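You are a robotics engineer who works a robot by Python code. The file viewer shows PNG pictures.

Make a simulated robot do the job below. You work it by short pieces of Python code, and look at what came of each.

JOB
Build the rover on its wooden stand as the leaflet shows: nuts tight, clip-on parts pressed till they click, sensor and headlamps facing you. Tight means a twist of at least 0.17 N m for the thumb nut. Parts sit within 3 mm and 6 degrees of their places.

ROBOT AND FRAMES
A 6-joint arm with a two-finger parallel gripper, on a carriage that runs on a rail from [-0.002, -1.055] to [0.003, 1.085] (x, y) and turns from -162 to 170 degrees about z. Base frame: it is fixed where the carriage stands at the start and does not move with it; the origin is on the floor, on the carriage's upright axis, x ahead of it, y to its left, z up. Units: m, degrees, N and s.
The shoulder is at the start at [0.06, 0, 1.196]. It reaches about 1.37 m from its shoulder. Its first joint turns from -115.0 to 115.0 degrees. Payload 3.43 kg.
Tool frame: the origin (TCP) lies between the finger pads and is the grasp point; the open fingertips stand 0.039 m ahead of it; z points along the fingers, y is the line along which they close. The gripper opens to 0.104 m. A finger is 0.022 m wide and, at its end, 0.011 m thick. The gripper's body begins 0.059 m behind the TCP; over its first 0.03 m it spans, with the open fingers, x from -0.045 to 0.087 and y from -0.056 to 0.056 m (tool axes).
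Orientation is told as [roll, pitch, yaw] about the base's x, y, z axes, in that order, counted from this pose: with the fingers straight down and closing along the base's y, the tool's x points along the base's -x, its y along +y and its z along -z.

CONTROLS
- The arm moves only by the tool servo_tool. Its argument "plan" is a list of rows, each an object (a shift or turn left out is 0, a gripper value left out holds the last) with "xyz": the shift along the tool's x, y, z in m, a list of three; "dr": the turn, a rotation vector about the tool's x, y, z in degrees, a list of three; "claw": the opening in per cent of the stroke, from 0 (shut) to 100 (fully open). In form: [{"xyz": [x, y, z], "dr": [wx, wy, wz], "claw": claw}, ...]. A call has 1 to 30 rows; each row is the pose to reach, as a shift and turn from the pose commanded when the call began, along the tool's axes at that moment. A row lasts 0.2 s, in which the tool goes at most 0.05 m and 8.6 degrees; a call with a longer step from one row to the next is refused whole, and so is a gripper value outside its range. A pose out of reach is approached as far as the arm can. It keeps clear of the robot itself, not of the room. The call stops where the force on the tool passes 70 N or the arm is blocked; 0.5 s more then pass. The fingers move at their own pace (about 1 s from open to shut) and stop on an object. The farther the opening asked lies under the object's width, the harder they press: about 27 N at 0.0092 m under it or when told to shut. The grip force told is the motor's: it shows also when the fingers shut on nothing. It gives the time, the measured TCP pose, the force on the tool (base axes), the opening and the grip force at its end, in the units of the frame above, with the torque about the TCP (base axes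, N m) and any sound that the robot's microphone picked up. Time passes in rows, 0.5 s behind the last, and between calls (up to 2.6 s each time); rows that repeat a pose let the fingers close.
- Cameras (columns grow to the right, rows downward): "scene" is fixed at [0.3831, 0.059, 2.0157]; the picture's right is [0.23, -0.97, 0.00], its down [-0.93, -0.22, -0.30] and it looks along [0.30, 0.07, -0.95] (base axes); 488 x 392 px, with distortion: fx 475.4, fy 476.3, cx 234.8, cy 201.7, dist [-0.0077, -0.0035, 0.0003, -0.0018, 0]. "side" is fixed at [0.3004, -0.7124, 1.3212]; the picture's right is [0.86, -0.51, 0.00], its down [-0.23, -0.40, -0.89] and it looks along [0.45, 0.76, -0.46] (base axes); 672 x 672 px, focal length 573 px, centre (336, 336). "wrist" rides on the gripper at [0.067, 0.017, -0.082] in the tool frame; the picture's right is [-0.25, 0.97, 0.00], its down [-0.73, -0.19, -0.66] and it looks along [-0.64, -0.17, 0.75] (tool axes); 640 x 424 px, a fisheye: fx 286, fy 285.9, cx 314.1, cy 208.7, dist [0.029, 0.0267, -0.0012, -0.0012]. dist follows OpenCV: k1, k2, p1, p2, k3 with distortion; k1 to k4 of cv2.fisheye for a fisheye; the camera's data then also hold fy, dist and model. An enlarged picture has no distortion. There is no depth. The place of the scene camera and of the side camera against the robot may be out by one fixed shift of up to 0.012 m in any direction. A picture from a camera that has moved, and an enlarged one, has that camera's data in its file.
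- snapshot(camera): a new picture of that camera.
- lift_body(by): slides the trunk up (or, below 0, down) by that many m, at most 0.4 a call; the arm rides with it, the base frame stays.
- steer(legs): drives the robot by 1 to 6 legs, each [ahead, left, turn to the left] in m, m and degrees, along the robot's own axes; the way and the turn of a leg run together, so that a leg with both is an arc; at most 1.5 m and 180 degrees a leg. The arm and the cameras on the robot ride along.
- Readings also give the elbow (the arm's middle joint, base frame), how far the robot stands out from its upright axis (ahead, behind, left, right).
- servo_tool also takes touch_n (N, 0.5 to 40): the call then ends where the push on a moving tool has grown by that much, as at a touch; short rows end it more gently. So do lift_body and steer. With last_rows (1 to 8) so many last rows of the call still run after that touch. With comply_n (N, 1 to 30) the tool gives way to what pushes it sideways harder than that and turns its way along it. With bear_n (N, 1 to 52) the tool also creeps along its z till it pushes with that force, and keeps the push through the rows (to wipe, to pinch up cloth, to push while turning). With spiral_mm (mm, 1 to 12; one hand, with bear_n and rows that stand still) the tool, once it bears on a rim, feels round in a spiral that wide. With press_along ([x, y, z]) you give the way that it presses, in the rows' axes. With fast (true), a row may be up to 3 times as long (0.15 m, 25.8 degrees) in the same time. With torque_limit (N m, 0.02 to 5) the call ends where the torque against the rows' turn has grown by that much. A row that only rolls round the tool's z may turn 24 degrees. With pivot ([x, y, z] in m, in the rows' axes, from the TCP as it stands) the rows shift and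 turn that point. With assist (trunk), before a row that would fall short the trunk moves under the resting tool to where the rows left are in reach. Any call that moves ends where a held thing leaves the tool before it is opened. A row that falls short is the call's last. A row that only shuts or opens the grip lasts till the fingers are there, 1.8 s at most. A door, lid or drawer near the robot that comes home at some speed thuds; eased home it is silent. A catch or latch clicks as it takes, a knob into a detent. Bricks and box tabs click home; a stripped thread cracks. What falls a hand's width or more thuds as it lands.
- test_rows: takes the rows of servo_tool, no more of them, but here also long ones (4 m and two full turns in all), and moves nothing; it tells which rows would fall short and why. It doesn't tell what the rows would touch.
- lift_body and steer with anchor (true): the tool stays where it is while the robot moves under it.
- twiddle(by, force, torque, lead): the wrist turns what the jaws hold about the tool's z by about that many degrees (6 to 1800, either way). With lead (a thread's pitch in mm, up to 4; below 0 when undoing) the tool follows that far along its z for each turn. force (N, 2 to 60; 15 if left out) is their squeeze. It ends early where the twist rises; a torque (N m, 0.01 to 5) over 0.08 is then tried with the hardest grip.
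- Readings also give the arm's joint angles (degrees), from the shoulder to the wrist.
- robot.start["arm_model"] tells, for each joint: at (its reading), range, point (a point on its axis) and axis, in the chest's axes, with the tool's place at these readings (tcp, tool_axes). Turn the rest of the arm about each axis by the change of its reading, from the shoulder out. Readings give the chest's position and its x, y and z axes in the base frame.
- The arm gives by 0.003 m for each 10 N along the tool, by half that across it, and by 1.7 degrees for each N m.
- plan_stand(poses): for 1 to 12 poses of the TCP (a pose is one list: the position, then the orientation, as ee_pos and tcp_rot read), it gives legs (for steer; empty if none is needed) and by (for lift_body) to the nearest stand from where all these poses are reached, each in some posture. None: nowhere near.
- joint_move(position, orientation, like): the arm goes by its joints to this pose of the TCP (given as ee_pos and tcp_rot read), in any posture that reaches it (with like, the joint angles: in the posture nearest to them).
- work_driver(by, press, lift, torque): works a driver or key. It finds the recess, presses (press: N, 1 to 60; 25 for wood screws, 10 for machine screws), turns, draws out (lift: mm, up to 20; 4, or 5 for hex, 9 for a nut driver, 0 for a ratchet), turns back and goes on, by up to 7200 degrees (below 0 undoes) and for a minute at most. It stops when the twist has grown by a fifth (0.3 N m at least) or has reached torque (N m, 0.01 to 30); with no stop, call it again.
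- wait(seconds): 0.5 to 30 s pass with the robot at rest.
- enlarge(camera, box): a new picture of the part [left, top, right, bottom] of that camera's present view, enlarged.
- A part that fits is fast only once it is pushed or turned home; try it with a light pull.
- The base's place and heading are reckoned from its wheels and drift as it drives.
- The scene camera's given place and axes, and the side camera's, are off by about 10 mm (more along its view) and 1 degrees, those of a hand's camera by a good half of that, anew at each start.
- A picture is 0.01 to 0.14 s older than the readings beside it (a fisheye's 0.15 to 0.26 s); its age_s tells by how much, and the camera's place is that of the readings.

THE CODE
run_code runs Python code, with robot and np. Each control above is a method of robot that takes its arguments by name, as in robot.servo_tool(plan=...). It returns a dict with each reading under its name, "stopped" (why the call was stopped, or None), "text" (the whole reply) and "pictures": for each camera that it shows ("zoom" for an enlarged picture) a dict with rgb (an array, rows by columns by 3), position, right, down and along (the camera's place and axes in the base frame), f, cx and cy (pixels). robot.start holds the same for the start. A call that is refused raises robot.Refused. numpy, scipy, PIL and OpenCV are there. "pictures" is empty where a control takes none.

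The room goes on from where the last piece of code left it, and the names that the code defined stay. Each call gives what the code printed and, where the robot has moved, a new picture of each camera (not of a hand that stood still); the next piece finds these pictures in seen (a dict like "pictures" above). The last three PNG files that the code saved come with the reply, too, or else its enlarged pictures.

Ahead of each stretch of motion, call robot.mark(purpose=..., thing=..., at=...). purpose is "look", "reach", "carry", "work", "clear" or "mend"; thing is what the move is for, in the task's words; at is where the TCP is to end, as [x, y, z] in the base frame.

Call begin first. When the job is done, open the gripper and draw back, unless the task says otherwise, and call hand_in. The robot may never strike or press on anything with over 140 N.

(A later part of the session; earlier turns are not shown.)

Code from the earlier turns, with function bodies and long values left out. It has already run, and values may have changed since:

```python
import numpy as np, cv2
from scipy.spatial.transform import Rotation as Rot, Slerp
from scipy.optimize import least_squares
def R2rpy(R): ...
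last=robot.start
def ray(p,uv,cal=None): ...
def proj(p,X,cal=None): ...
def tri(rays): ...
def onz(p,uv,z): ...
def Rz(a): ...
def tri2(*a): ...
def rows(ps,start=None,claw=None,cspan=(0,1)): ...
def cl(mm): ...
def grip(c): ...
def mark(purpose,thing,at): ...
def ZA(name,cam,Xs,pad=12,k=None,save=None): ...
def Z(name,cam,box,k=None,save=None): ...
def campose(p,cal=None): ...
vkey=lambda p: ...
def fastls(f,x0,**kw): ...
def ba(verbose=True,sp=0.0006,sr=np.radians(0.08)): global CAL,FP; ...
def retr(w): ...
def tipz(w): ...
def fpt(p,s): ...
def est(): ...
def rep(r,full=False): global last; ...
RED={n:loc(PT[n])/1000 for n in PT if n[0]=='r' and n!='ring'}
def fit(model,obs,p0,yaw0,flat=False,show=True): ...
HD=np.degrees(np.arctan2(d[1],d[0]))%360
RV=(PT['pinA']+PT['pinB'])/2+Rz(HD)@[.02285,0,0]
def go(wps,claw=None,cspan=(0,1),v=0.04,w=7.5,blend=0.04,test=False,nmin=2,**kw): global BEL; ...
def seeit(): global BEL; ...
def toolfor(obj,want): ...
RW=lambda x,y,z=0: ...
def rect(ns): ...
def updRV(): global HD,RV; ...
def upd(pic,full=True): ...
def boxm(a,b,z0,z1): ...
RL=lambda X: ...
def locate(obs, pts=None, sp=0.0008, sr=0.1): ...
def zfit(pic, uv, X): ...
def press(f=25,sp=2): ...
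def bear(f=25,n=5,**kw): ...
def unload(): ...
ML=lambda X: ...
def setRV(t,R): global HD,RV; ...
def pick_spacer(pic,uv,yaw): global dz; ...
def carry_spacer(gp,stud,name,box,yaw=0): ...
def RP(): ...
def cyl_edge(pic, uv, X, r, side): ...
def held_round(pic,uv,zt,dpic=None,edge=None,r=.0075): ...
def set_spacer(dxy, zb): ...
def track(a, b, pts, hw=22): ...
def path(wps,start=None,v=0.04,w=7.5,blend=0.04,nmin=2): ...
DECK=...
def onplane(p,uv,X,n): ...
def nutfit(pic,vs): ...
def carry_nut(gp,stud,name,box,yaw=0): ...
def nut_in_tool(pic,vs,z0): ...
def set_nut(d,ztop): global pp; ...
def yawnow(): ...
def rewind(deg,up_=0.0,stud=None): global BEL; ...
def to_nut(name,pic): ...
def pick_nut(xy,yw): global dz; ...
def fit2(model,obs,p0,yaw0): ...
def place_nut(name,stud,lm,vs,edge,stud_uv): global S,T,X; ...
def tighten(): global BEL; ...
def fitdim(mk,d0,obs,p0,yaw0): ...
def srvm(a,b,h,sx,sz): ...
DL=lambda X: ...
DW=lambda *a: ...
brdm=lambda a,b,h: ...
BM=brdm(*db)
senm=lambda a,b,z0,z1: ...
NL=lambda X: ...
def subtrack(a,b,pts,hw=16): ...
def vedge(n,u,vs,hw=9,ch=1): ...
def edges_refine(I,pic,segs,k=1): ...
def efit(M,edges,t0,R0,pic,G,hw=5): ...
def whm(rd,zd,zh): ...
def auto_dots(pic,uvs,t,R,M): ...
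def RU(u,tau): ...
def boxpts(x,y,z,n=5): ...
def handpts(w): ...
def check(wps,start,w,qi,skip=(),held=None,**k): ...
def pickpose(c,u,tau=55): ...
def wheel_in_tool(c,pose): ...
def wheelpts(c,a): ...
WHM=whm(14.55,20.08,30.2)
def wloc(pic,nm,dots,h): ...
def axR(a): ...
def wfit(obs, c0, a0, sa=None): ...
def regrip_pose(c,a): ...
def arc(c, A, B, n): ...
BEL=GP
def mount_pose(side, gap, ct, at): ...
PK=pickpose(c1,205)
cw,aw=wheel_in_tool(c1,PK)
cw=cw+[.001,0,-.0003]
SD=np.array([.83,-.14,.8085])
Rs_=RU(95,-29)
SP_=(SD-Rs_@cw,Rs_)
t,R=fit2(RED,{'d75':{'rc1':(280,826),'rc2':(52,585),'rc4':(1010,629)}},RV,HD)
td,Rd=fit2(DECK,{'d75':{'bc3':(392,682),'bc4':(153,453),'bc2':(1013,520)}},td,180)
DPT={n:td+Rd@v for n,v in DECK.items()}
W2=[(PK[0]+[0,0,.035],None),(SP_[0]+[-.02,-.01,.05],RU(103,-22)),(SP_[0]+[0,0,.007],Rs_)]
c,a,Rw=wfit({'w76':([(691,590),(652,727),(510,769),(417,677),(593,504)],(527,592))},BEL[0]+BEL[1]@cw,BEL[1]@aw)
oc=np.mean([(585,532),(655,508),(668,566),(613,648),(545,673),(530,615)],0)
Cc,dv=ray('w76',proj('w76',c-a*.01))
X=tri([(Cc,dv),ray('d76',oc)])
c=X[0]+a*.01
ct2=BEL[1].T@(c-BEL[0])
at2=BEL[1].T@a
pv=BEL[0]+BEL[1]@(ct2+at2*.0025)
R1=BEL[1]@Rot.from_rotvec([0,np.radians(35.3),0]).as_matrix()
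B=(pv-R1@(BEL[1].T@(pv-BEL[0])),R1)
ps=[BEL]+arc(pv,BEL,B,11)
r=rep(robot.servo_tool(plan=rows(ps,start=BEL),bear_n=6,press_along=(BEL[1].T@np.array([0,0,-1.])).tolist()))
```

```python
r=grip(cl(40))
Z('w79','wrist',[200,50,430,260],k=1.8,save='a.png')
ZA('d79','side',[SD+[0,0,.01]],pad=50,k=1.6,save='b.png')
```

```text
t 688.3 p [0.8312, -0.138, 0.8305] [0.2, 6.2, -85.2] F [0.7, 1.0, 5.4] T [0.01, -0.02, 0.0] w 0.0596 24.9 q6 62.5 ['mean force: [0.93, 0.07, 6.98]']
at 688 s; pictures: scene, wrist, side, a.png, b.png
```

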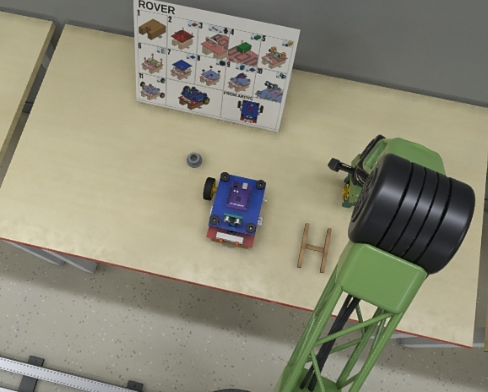

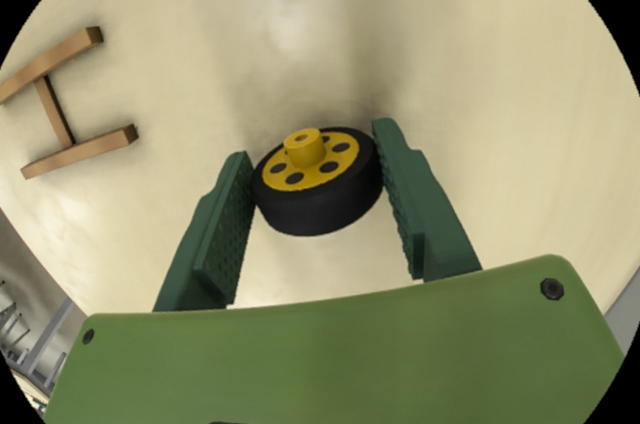

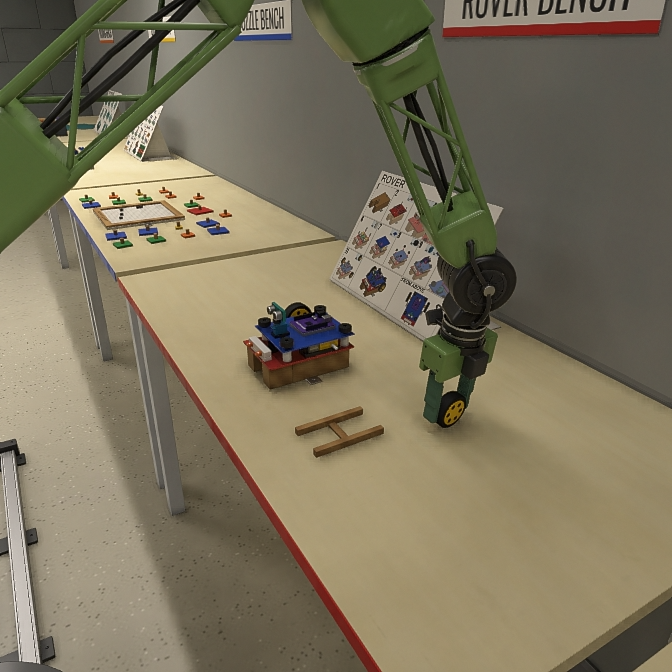

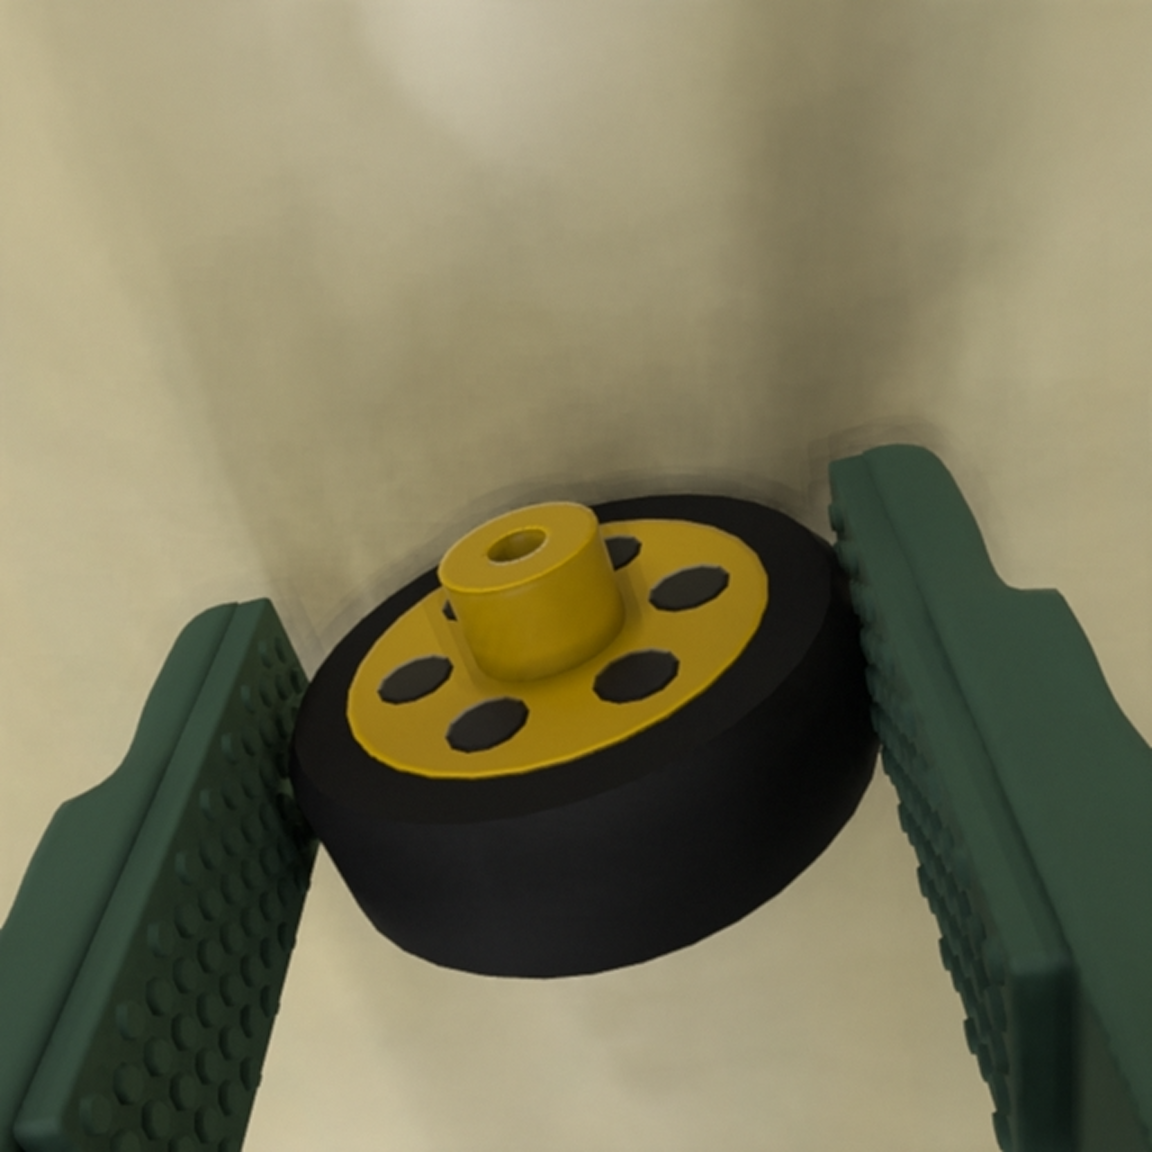

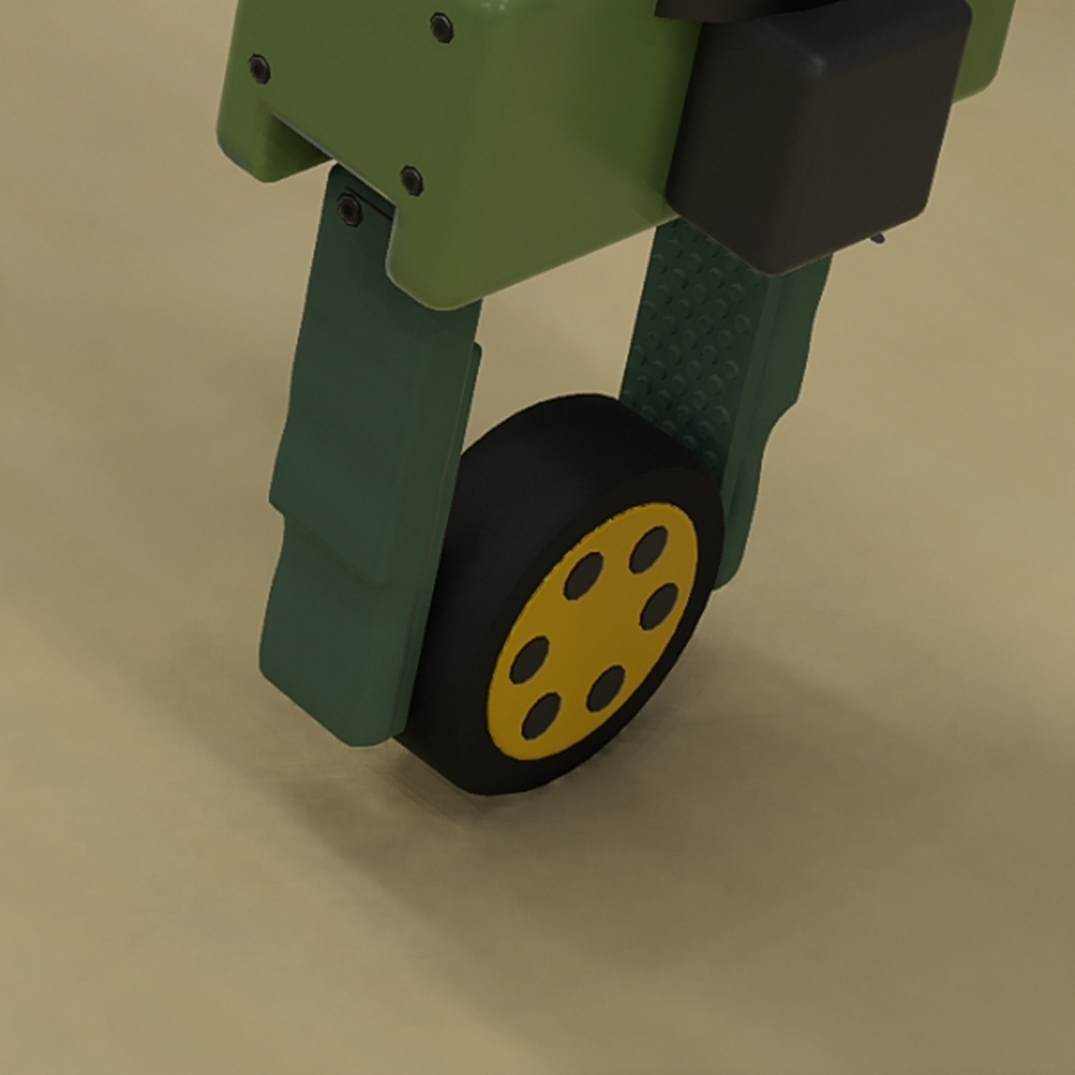

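```python
def wfit2(wp,dots,h,sp_,odots,c0,a0):
    c,a,R=wfit({wp:(dots,h)},c0,a0);M={n:v-[0,0,.01] for n,v in WHM.items()}
    oo=[(wp,M[min((n for n in M if n[0]=='d'),key=lambda n:np.linalg.norm(proj(wp,c+R@M[n])-uv))],np.array(uv,float)) for uv in dots]+[(wp,M['h'],np.array(h,float))]
    O=[np.array([v[0],v[1],-.01005]) for n,v in M.items() if n[0]=='d'];off=np.mean(odots,0)-proj(sp_,c-a*.01) if len(odots)==6 else 0
    oo+=[(sp_,min(O,key=lambda v:np.linalg.norm(proj(sp_,c+R@v)+off-uv)),np.array(uv,float)) for uv in odots]
    def f(x):
        Rr=R@Rot.from_rotvec(np.radians(x[3:6])).as_matrix()
        return np.r_[np.concatenate([proj(p,c+x[:3]/1000+Rr@(v*(1+x[6]/100 if p==wp else 1)))-uv for p,v,uv in oo]),(x[6]-1)/.5]
    s=least_squares(f,np.zeros(7));c2=c+s.x[:3]/1000;a2=(R@Rot.from_rotvec(np.radians(s.x[3:6])).as_matrix())[:,2]
    print('both',c2.round(4),'heading',np.degrees(np.arctan2(a2[1],a2[0])).round(2),'elev',np.degrees(np.arcsin(a2[2])).round(2),'rms',np.sqrt(np.mean(s.fun**2)).round(2),s.x.round(2));return c2,a2
seeit()
c,a=wfit2('w79',[(689,588),(636,676),(487,724),(415,680)],(516,546),'d79',[(583,576),(648,550),(659,606),(607,689),(541,716),(529,659)],BEL[0]+BEL[1]@np.array([-.005,0,.022]),BEL[1][:,0])
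ct=BEL[1].T@(c-BEL[0]);at=BEL[1].T@a;print(ct,at)
MP=mount_pose(1,5,ct,at);print(MP[0],R2rpy(MP[1]))
qn=np.array([last['joint angles'][i] for i in(0,1,3,4,5,6)])
W3=[(BEL[0]+[0,0.004,.03],None),(MP[0]+[0.002,-0.03,.002],MP[1]),(MP[0],None)]
_=check(W3,BEL,.06,qn,skip=['wh1'],held=wheelpts(ct,at),blend=.03)
go(W3,blend=.03,test=True)
```

```text
wheel [ 0.8319 -0.1409  0.8093] heading 98.0 elev 5.96 rms 0.24
both [ 0.8315 -0.1413  0.808 ] heading 97.22 elev 6.69 rms 1.18 [-0.38 -0.43 -1.27 -1.    0.34  0.14  0.58]
[-0.0063 -0.      0.022 ] [ 0.9991 -0.0417 -0.0086]
[0.7489 0.0524 0.8621] [  0.0103  -0.4932 -92.5511]
10 rows; q min [ -5.  40. 106.  -1.  21.  63.] max [ 12.  46. 119.  12.  30.  98.] step [3. 2. 3. 3. 3. 8.] end [ -5.  41. 119.  -1.  21.  98.]
   {('fing', 'rover'): 6, ('held', 'table'): 10, ('held', 'rover'): 6, ('held', 'H'): 28}
10 every row is in reach
at 688 s; pictures: scene, wrist, side
```

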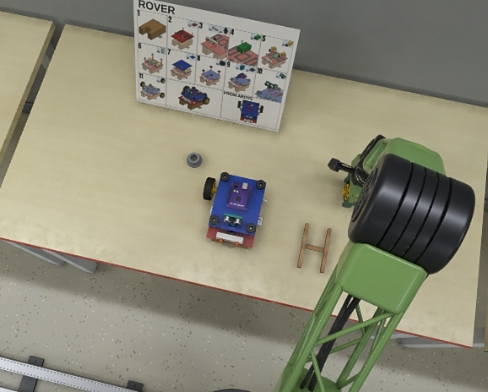

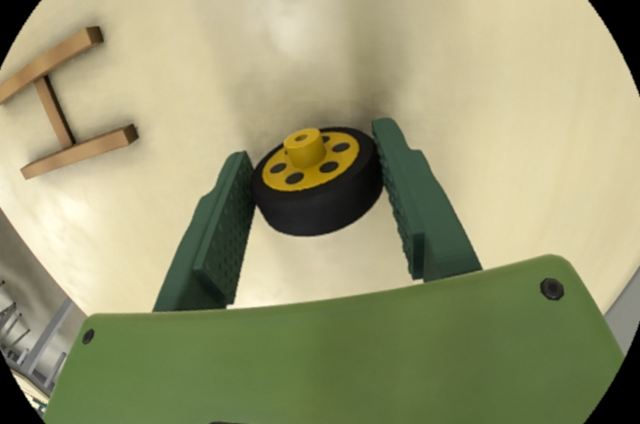

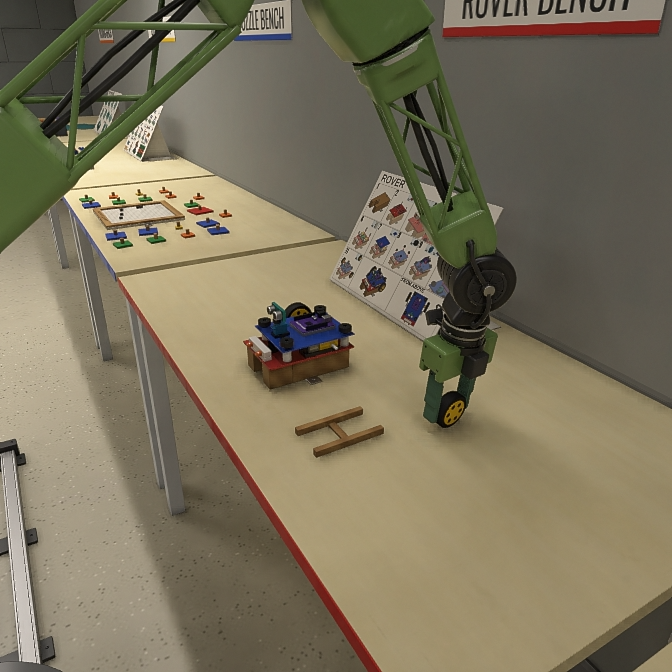

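```python
mark('carry','wheel',MP[0])
go(W3,blend=.03)
Z('w80','wrist',[190,0,440,230],k=2,save='a.png')
ZA('d80','side',[RW(-40,100,-15),RW(-40,60,45),RW(-40,60,12)],pad=28,k=1.8,save='b.png')
Z('w80b','wrist',[60,0,520,300],k=2,save='c.png')
```

```text
t 690.4 p [0.7493, 0.0528, 0.86] [-0.1, -0.5, -92.8] F [0.8, 0.0, -0.4] T [0.0, -0.01, 0.01] w 0.0596 25.3 q6 98.4
at 690 s; pictures: scene, wrist, side, a.png, b.png, c.png
```

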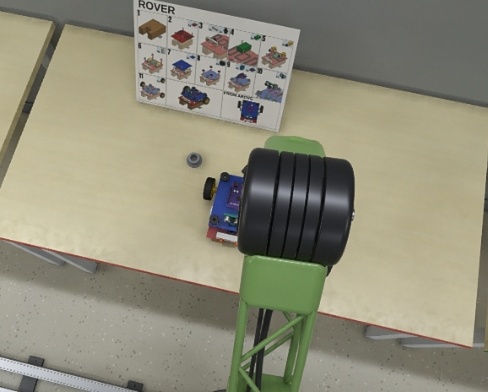

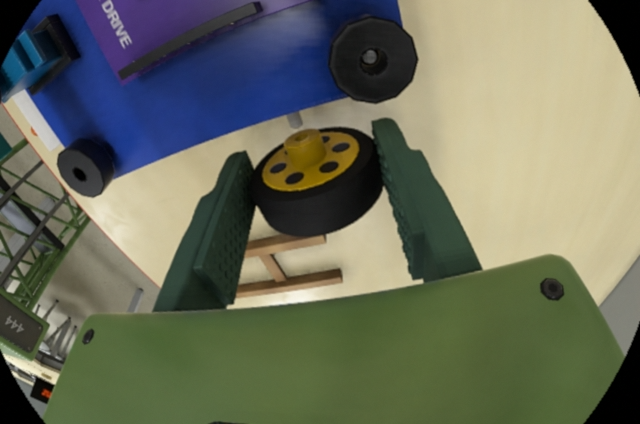

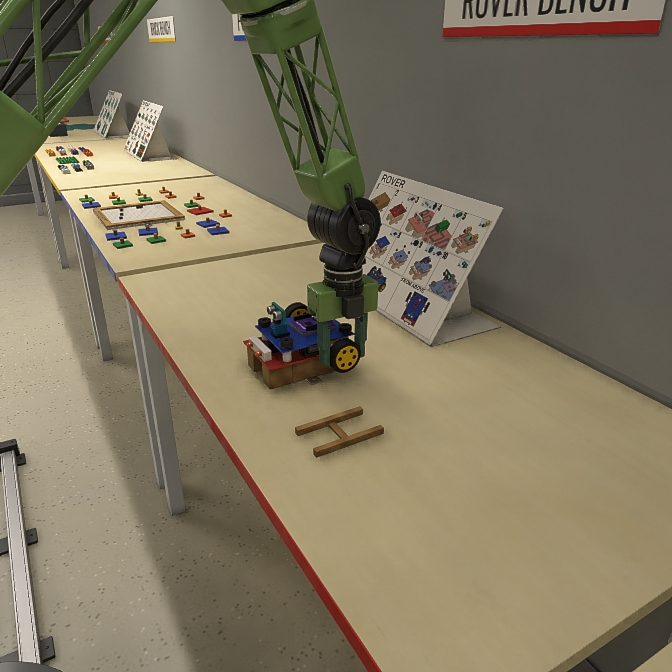

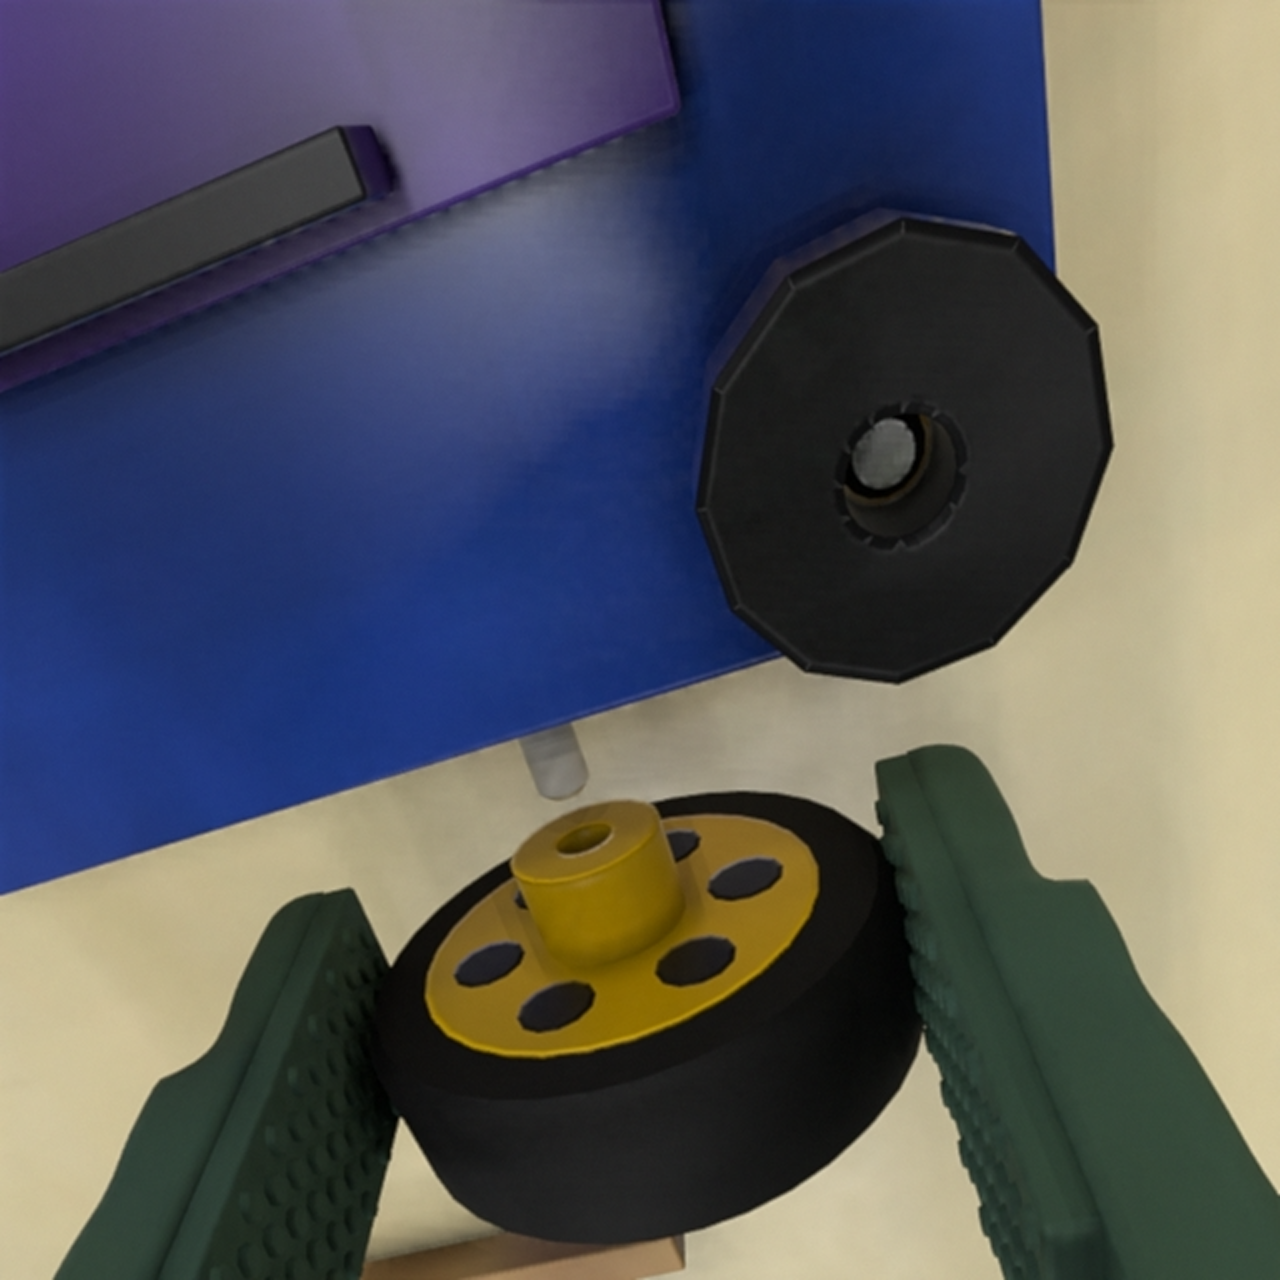

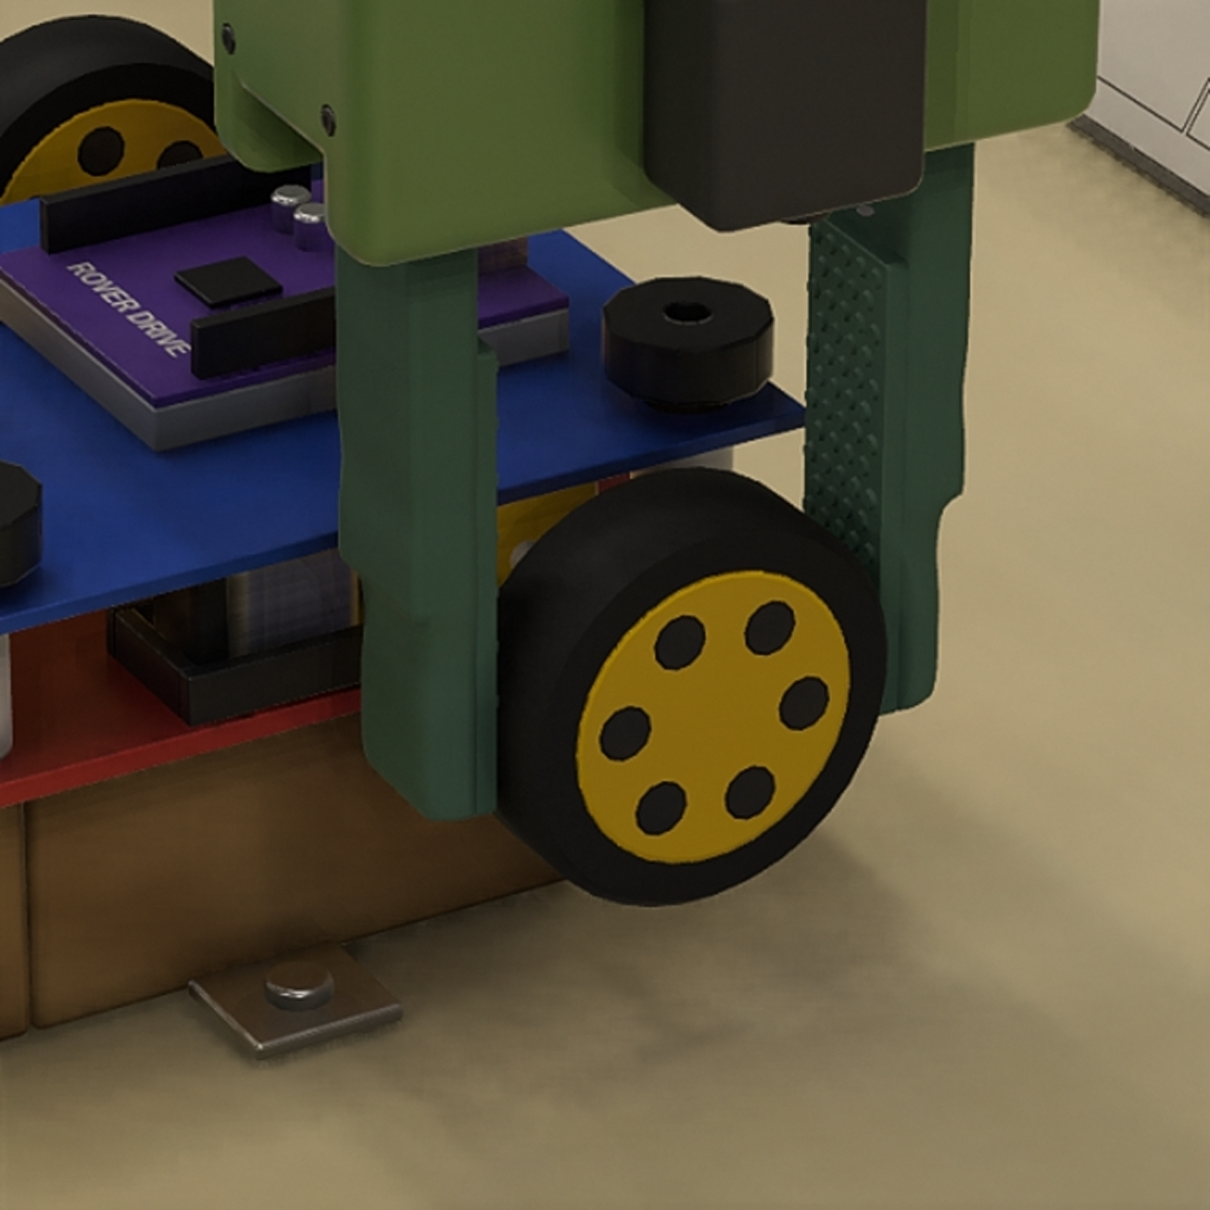

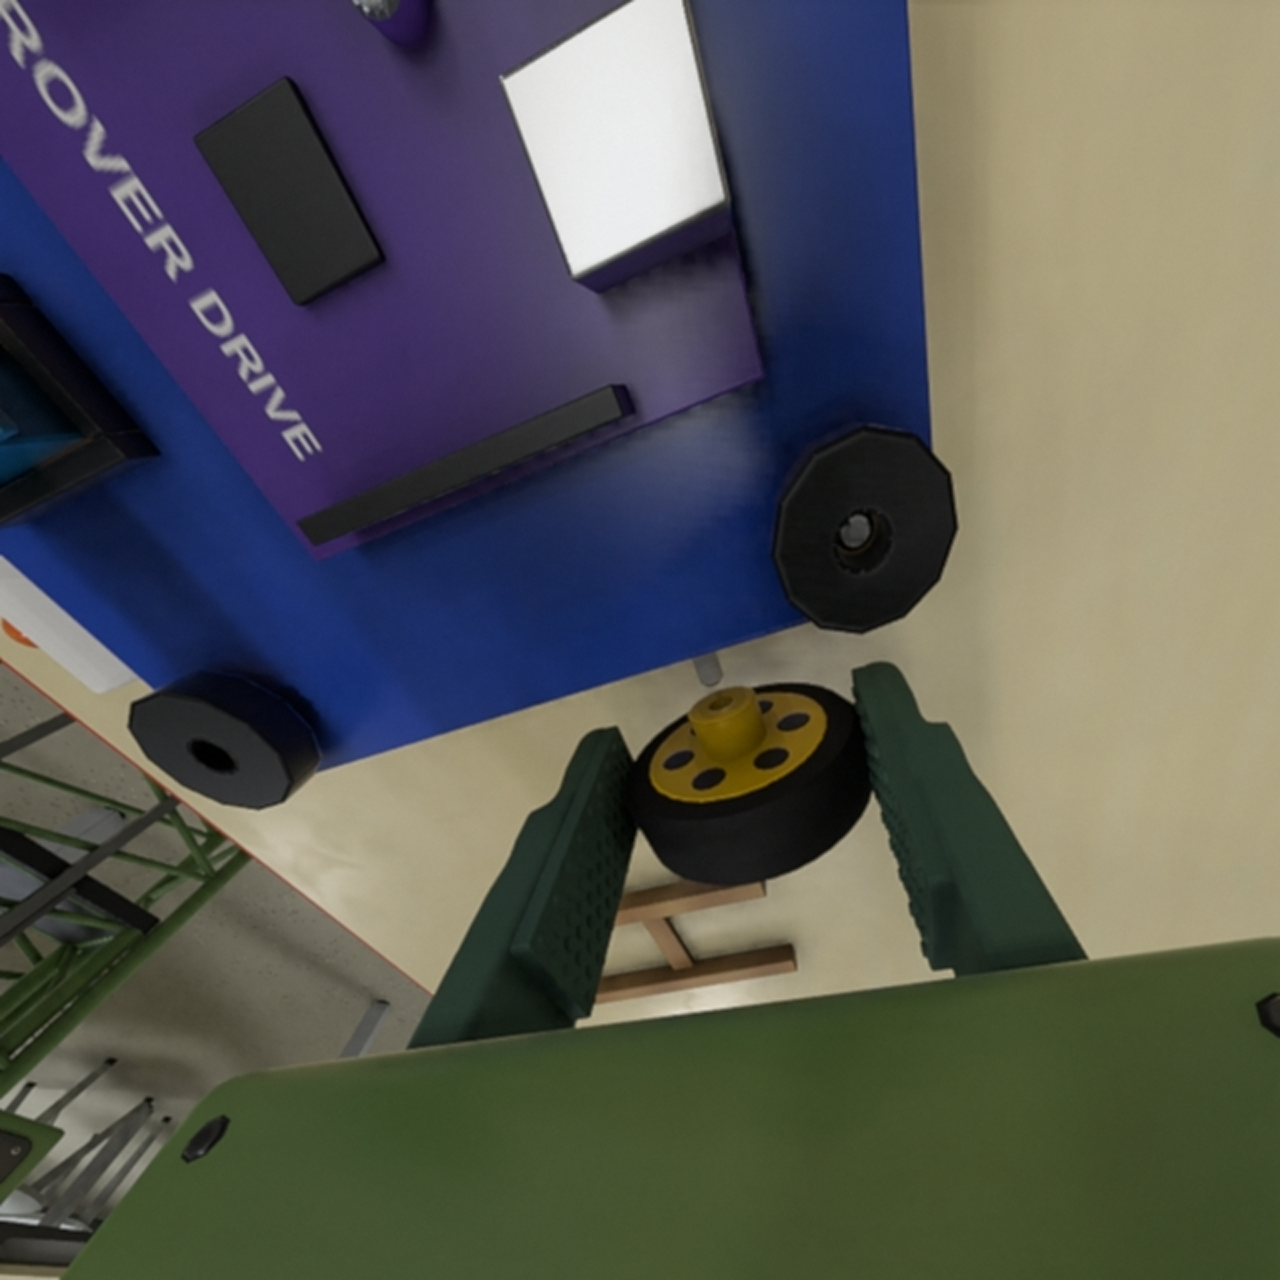

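```python
tB,RB=DW(-16.7,0,.4),Rd
LM={**RP(),**DPT,**{f'n{i}':RW(*(RED[f'rs{i}'][:2]*1000),39.3) for i in(1,2,3,4)},**{'B'+n:tB+RB@v for n,v in BM.items()}}
print(proj('d80',LM['n4']),proj('d80',LM['BtFL']),proj('d80',LM['BtBL']))
locate({'w80b':{'n4':(863,541),'rs4':(855,530),'n1':(213,756),'BtFL':(318,560),'BtBL':(762,377)}},LM,sp=.0012)
c,a=wfit2('w80',[(745,878),(696,961),(556,1006),(489,964)],(585,840),'d80',[(680,642),(770,628),(804,703),(749,792),(661,808),(625,733)],BEL[0]+BEL[1]@ct,BEL[1]@at)
print('hub',RL(c+a*.0202),'centre',RL(c),'axis',Rz(HD).T@a,BEL[1].T@(c-BEL[0]))
for uv in [(548,733),(562,785),(565,796)]:print(RL(onz('w80',uv,RV[2]+.01165)))
X=tri2('w80',(564,792),'d75',(856,651));print(RL(X[0]),X[1])
for s in (1,-1):print(RL(BEL[0]+BEL[1]@np.array([.011,s*.046,0])))
```

```text
[686.9516 312.0442] [155.645  401.8223] [568.4995 300.1211]
dp [-1.12 -2.07 -1.18 -0.01 -0.   -0.03] []
wheel [0.7484 0.0451 0.8384] heading 90.28 elev -0.42 rms 0.47
both [0.7485 0.0453 0.8388] heading 90.29 elev -0.46 rms 0.6 [ 0.08  0.21  0.4   0.03 -0.03  0.07  0.13]
hub [-40.19  77.74  10.15] centre [-40.35  97.94  10.32] axis [ 0.0079 -0.9999 -0.008 ] [-0.0057  0.0004  0.0207]
[-40.78  65.73  11.65]
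[-40.31  70.99  11.65]
[-40.21  72.14  11.65]
[-40.24  71.6   11.86] 6.67526060793311e-05
[-86.69  83.17  30.68]
[ 5.22 78.99 30.96]
at 690 s; pictures: none, as the robot has not moved
```

```python
axw=-Rz(HD)[:,1];hubW=c+a*.0202
Q=Rot.from_rotvec(np.cross(a,axw)).as_matrix()
seatW=RW(-40.3,61.8,11.7);pp=seatW+Q@(BEL[0]-hubW);Rp=Q@BEL[1]
mark('work','wheel',pp)
go([(pp-axw*.0125,Rp),(pp+axw*.002,None)],v=.003,blend=0,touch_n=6)
print('past seat',Rz(HD).T@(est()[0]-pp)*1000, last.get('heard'))
Z('w81','wrist',[190,0,440,230],k=2,save='a.png')
ZA('d81','side',[RW(-40,100,-15),RW(-40,60,45),RW(-40,60,12)],pad=28,k=1.8,save='b.png')
```

```text
t 692.6 p [0.7487, 0.069, 0.8616] [-0.2, -0.2, -93.3] F [0.5, -4.7, -0.2] T [-0.13, -0.01, 0.01] w 0.0596 25.8 q6 99.3 ['heard: snap']
past seat [-1.4851 -2.321   0.781 ] snap
at 693 s; pictures: scene, wrist, side, a.png, b.png
```

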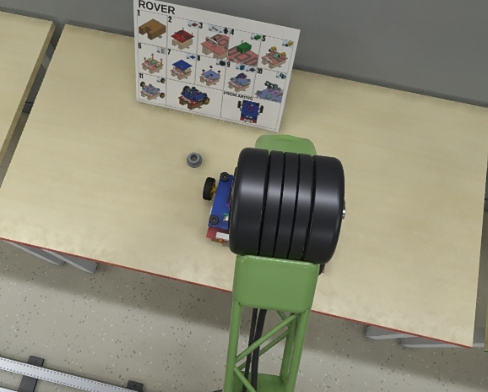

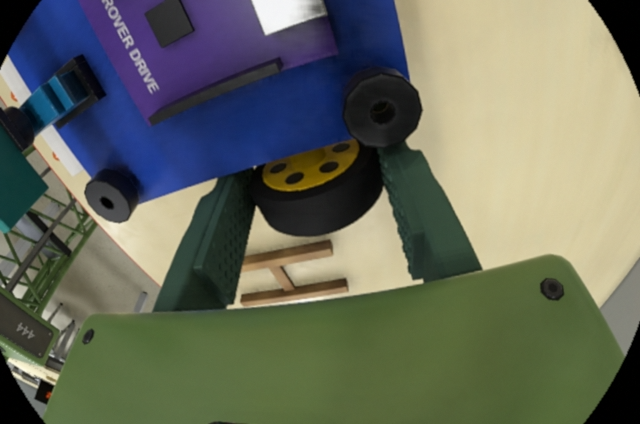

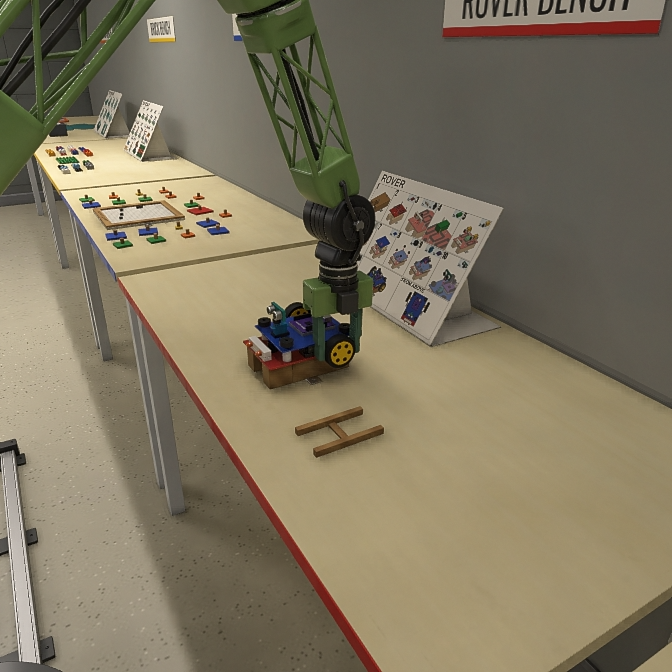

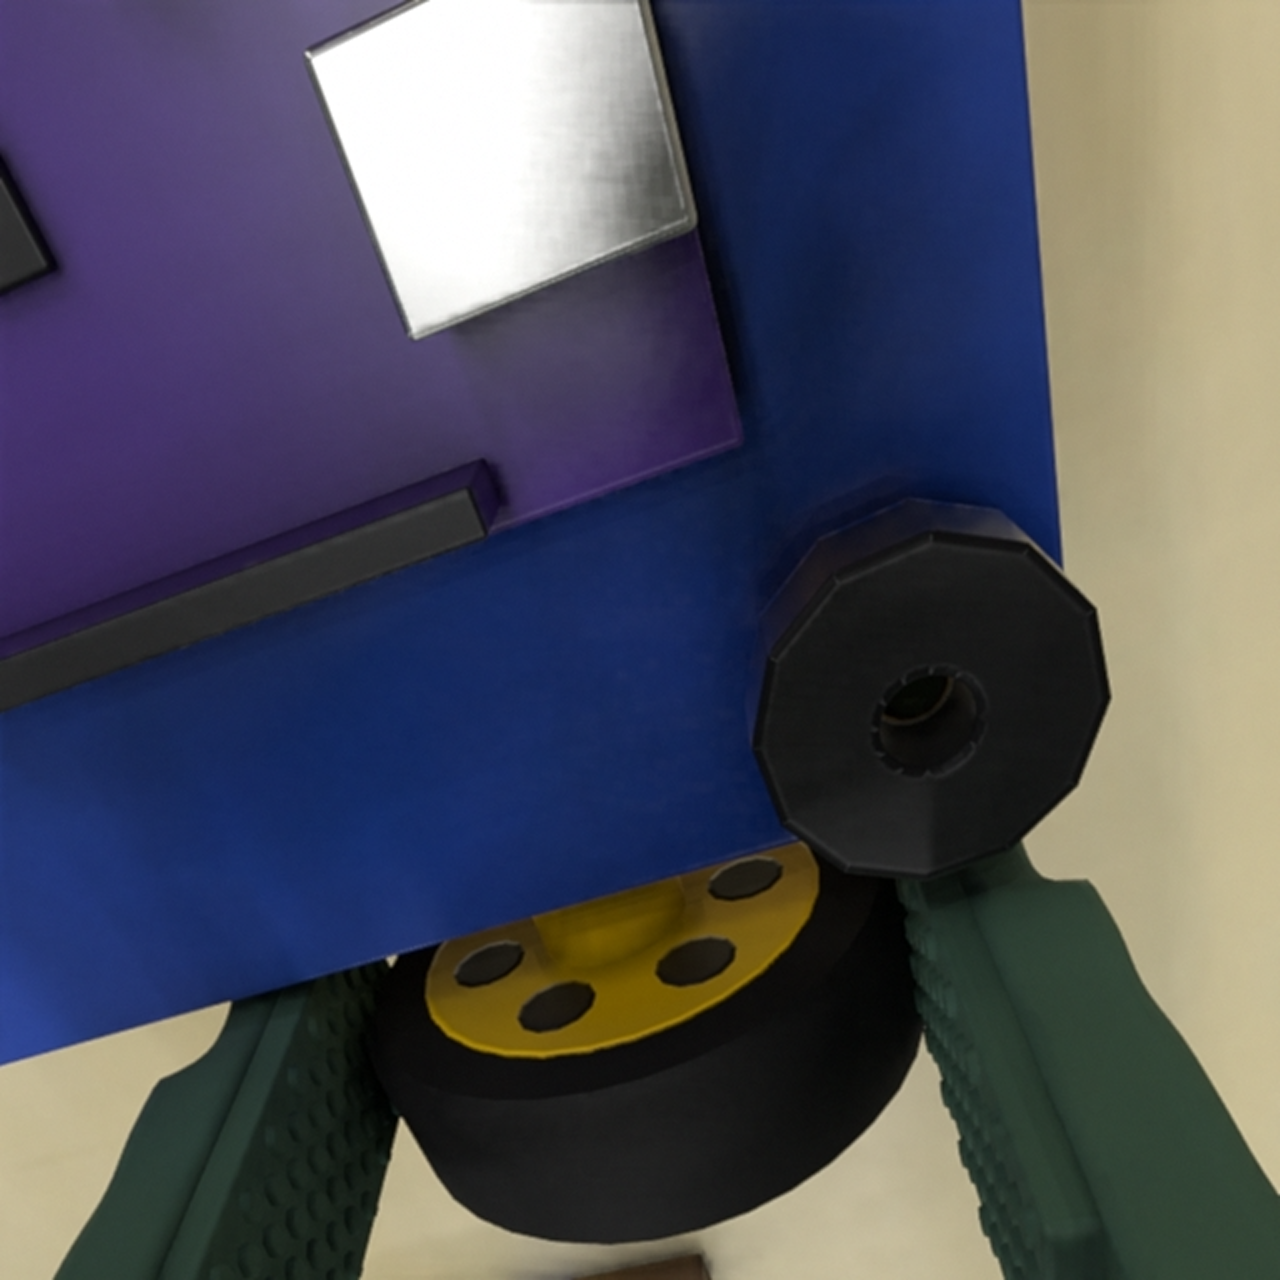

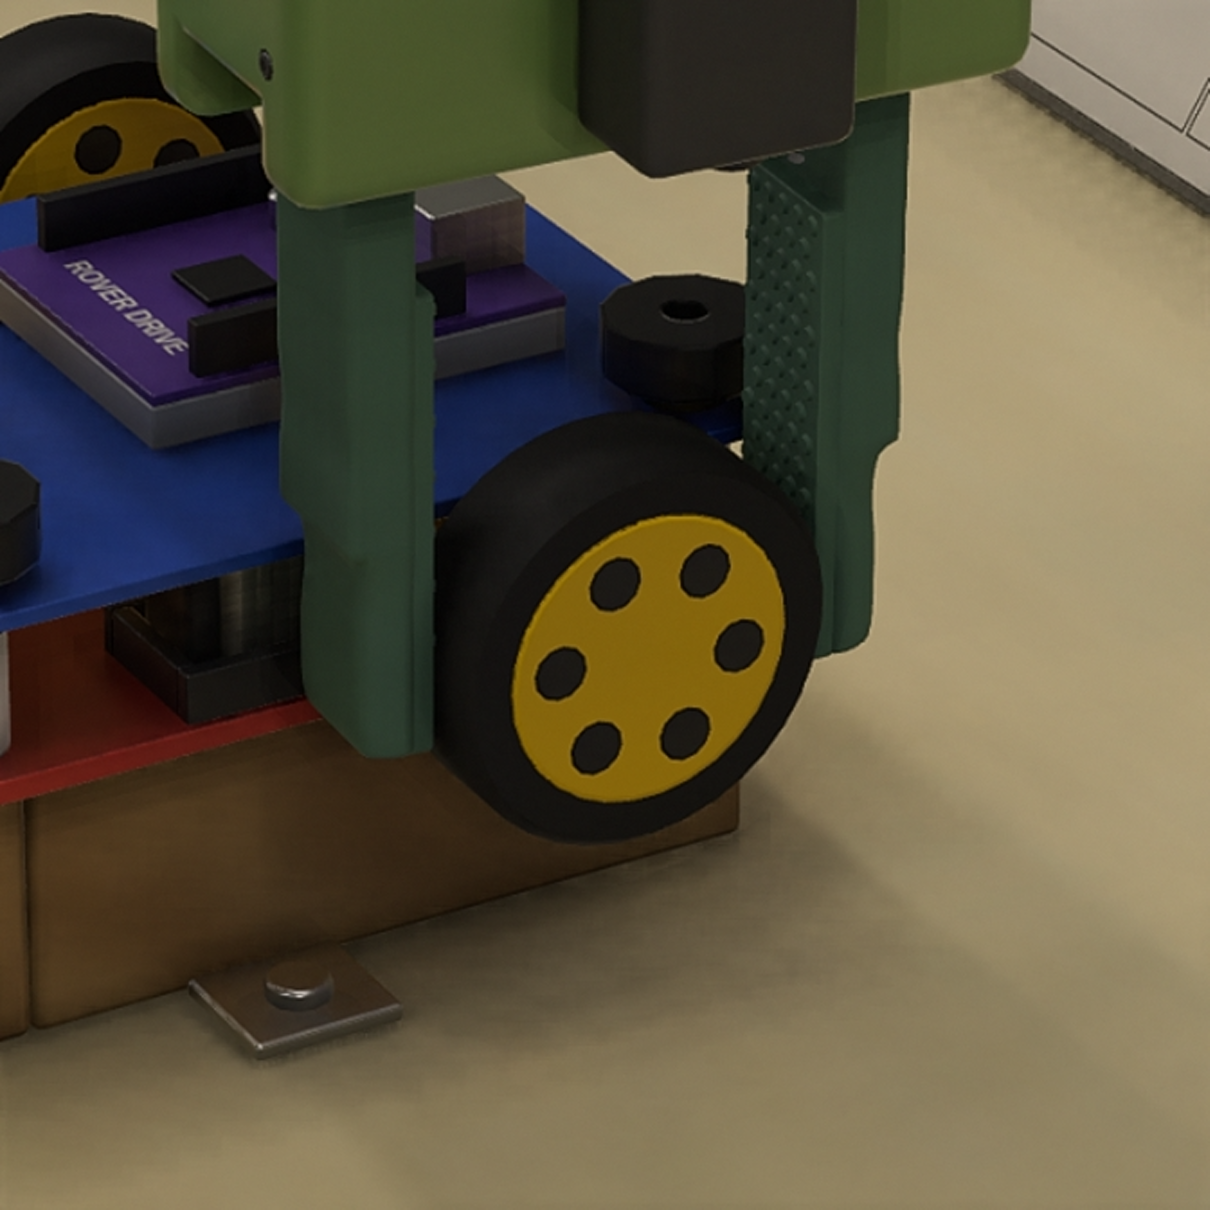

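```python
endp=np.array([.76,-.12,.99])
mark('clear','wheel',endp)
r=grip(cl(74));print(r.get('heard'))
go([(BEL[0]+[0,-.005,.015],None),(BEL[0]+[0,-.02,.075],None),(endp,RU(100,0))],blend=.02,claw=100,cspan=(.4,1));print(last.get('heard'))
ZA('dF','side',[RW(85,-60,0),RW(85,60,-48),RW(-85,95,-20),RW(-85,-90,45),RW(40,0,85)],pad=8,k=1.9,save='a.png')
ZA('sF','scene',[RW(95,-95,0),RW(95,95,0),RW(-85,95,0),RW(-85,-95,40)],pad=8,k=2.6,save='b.png')
Z('wF','wrist',[0,0,640,424],k=1.5,save='c.png')
```

```text
t 694.0 p [0.7487, 0.0688, 0.8616] [-0.4, 0.0, -93.2] F [-0.3, -0.1, -0.3] T [0.0, 0.03, 0.03] w 0.074 0.1 q6 98.8 ['mean force: [0.36, -0.12, -0.17]']
None
t 696.4 p [0.7609, -0.1198, 0.9908] [0.2, 0.2, -79.7] F [-0.2, 0.3, 0.3] T [0.0, 0.0, 0.02] w 0.1041 0.1 q6 69.7 
None
at 696 s; pictures: scene, wrist, side, a.png, b.png, c.png
```

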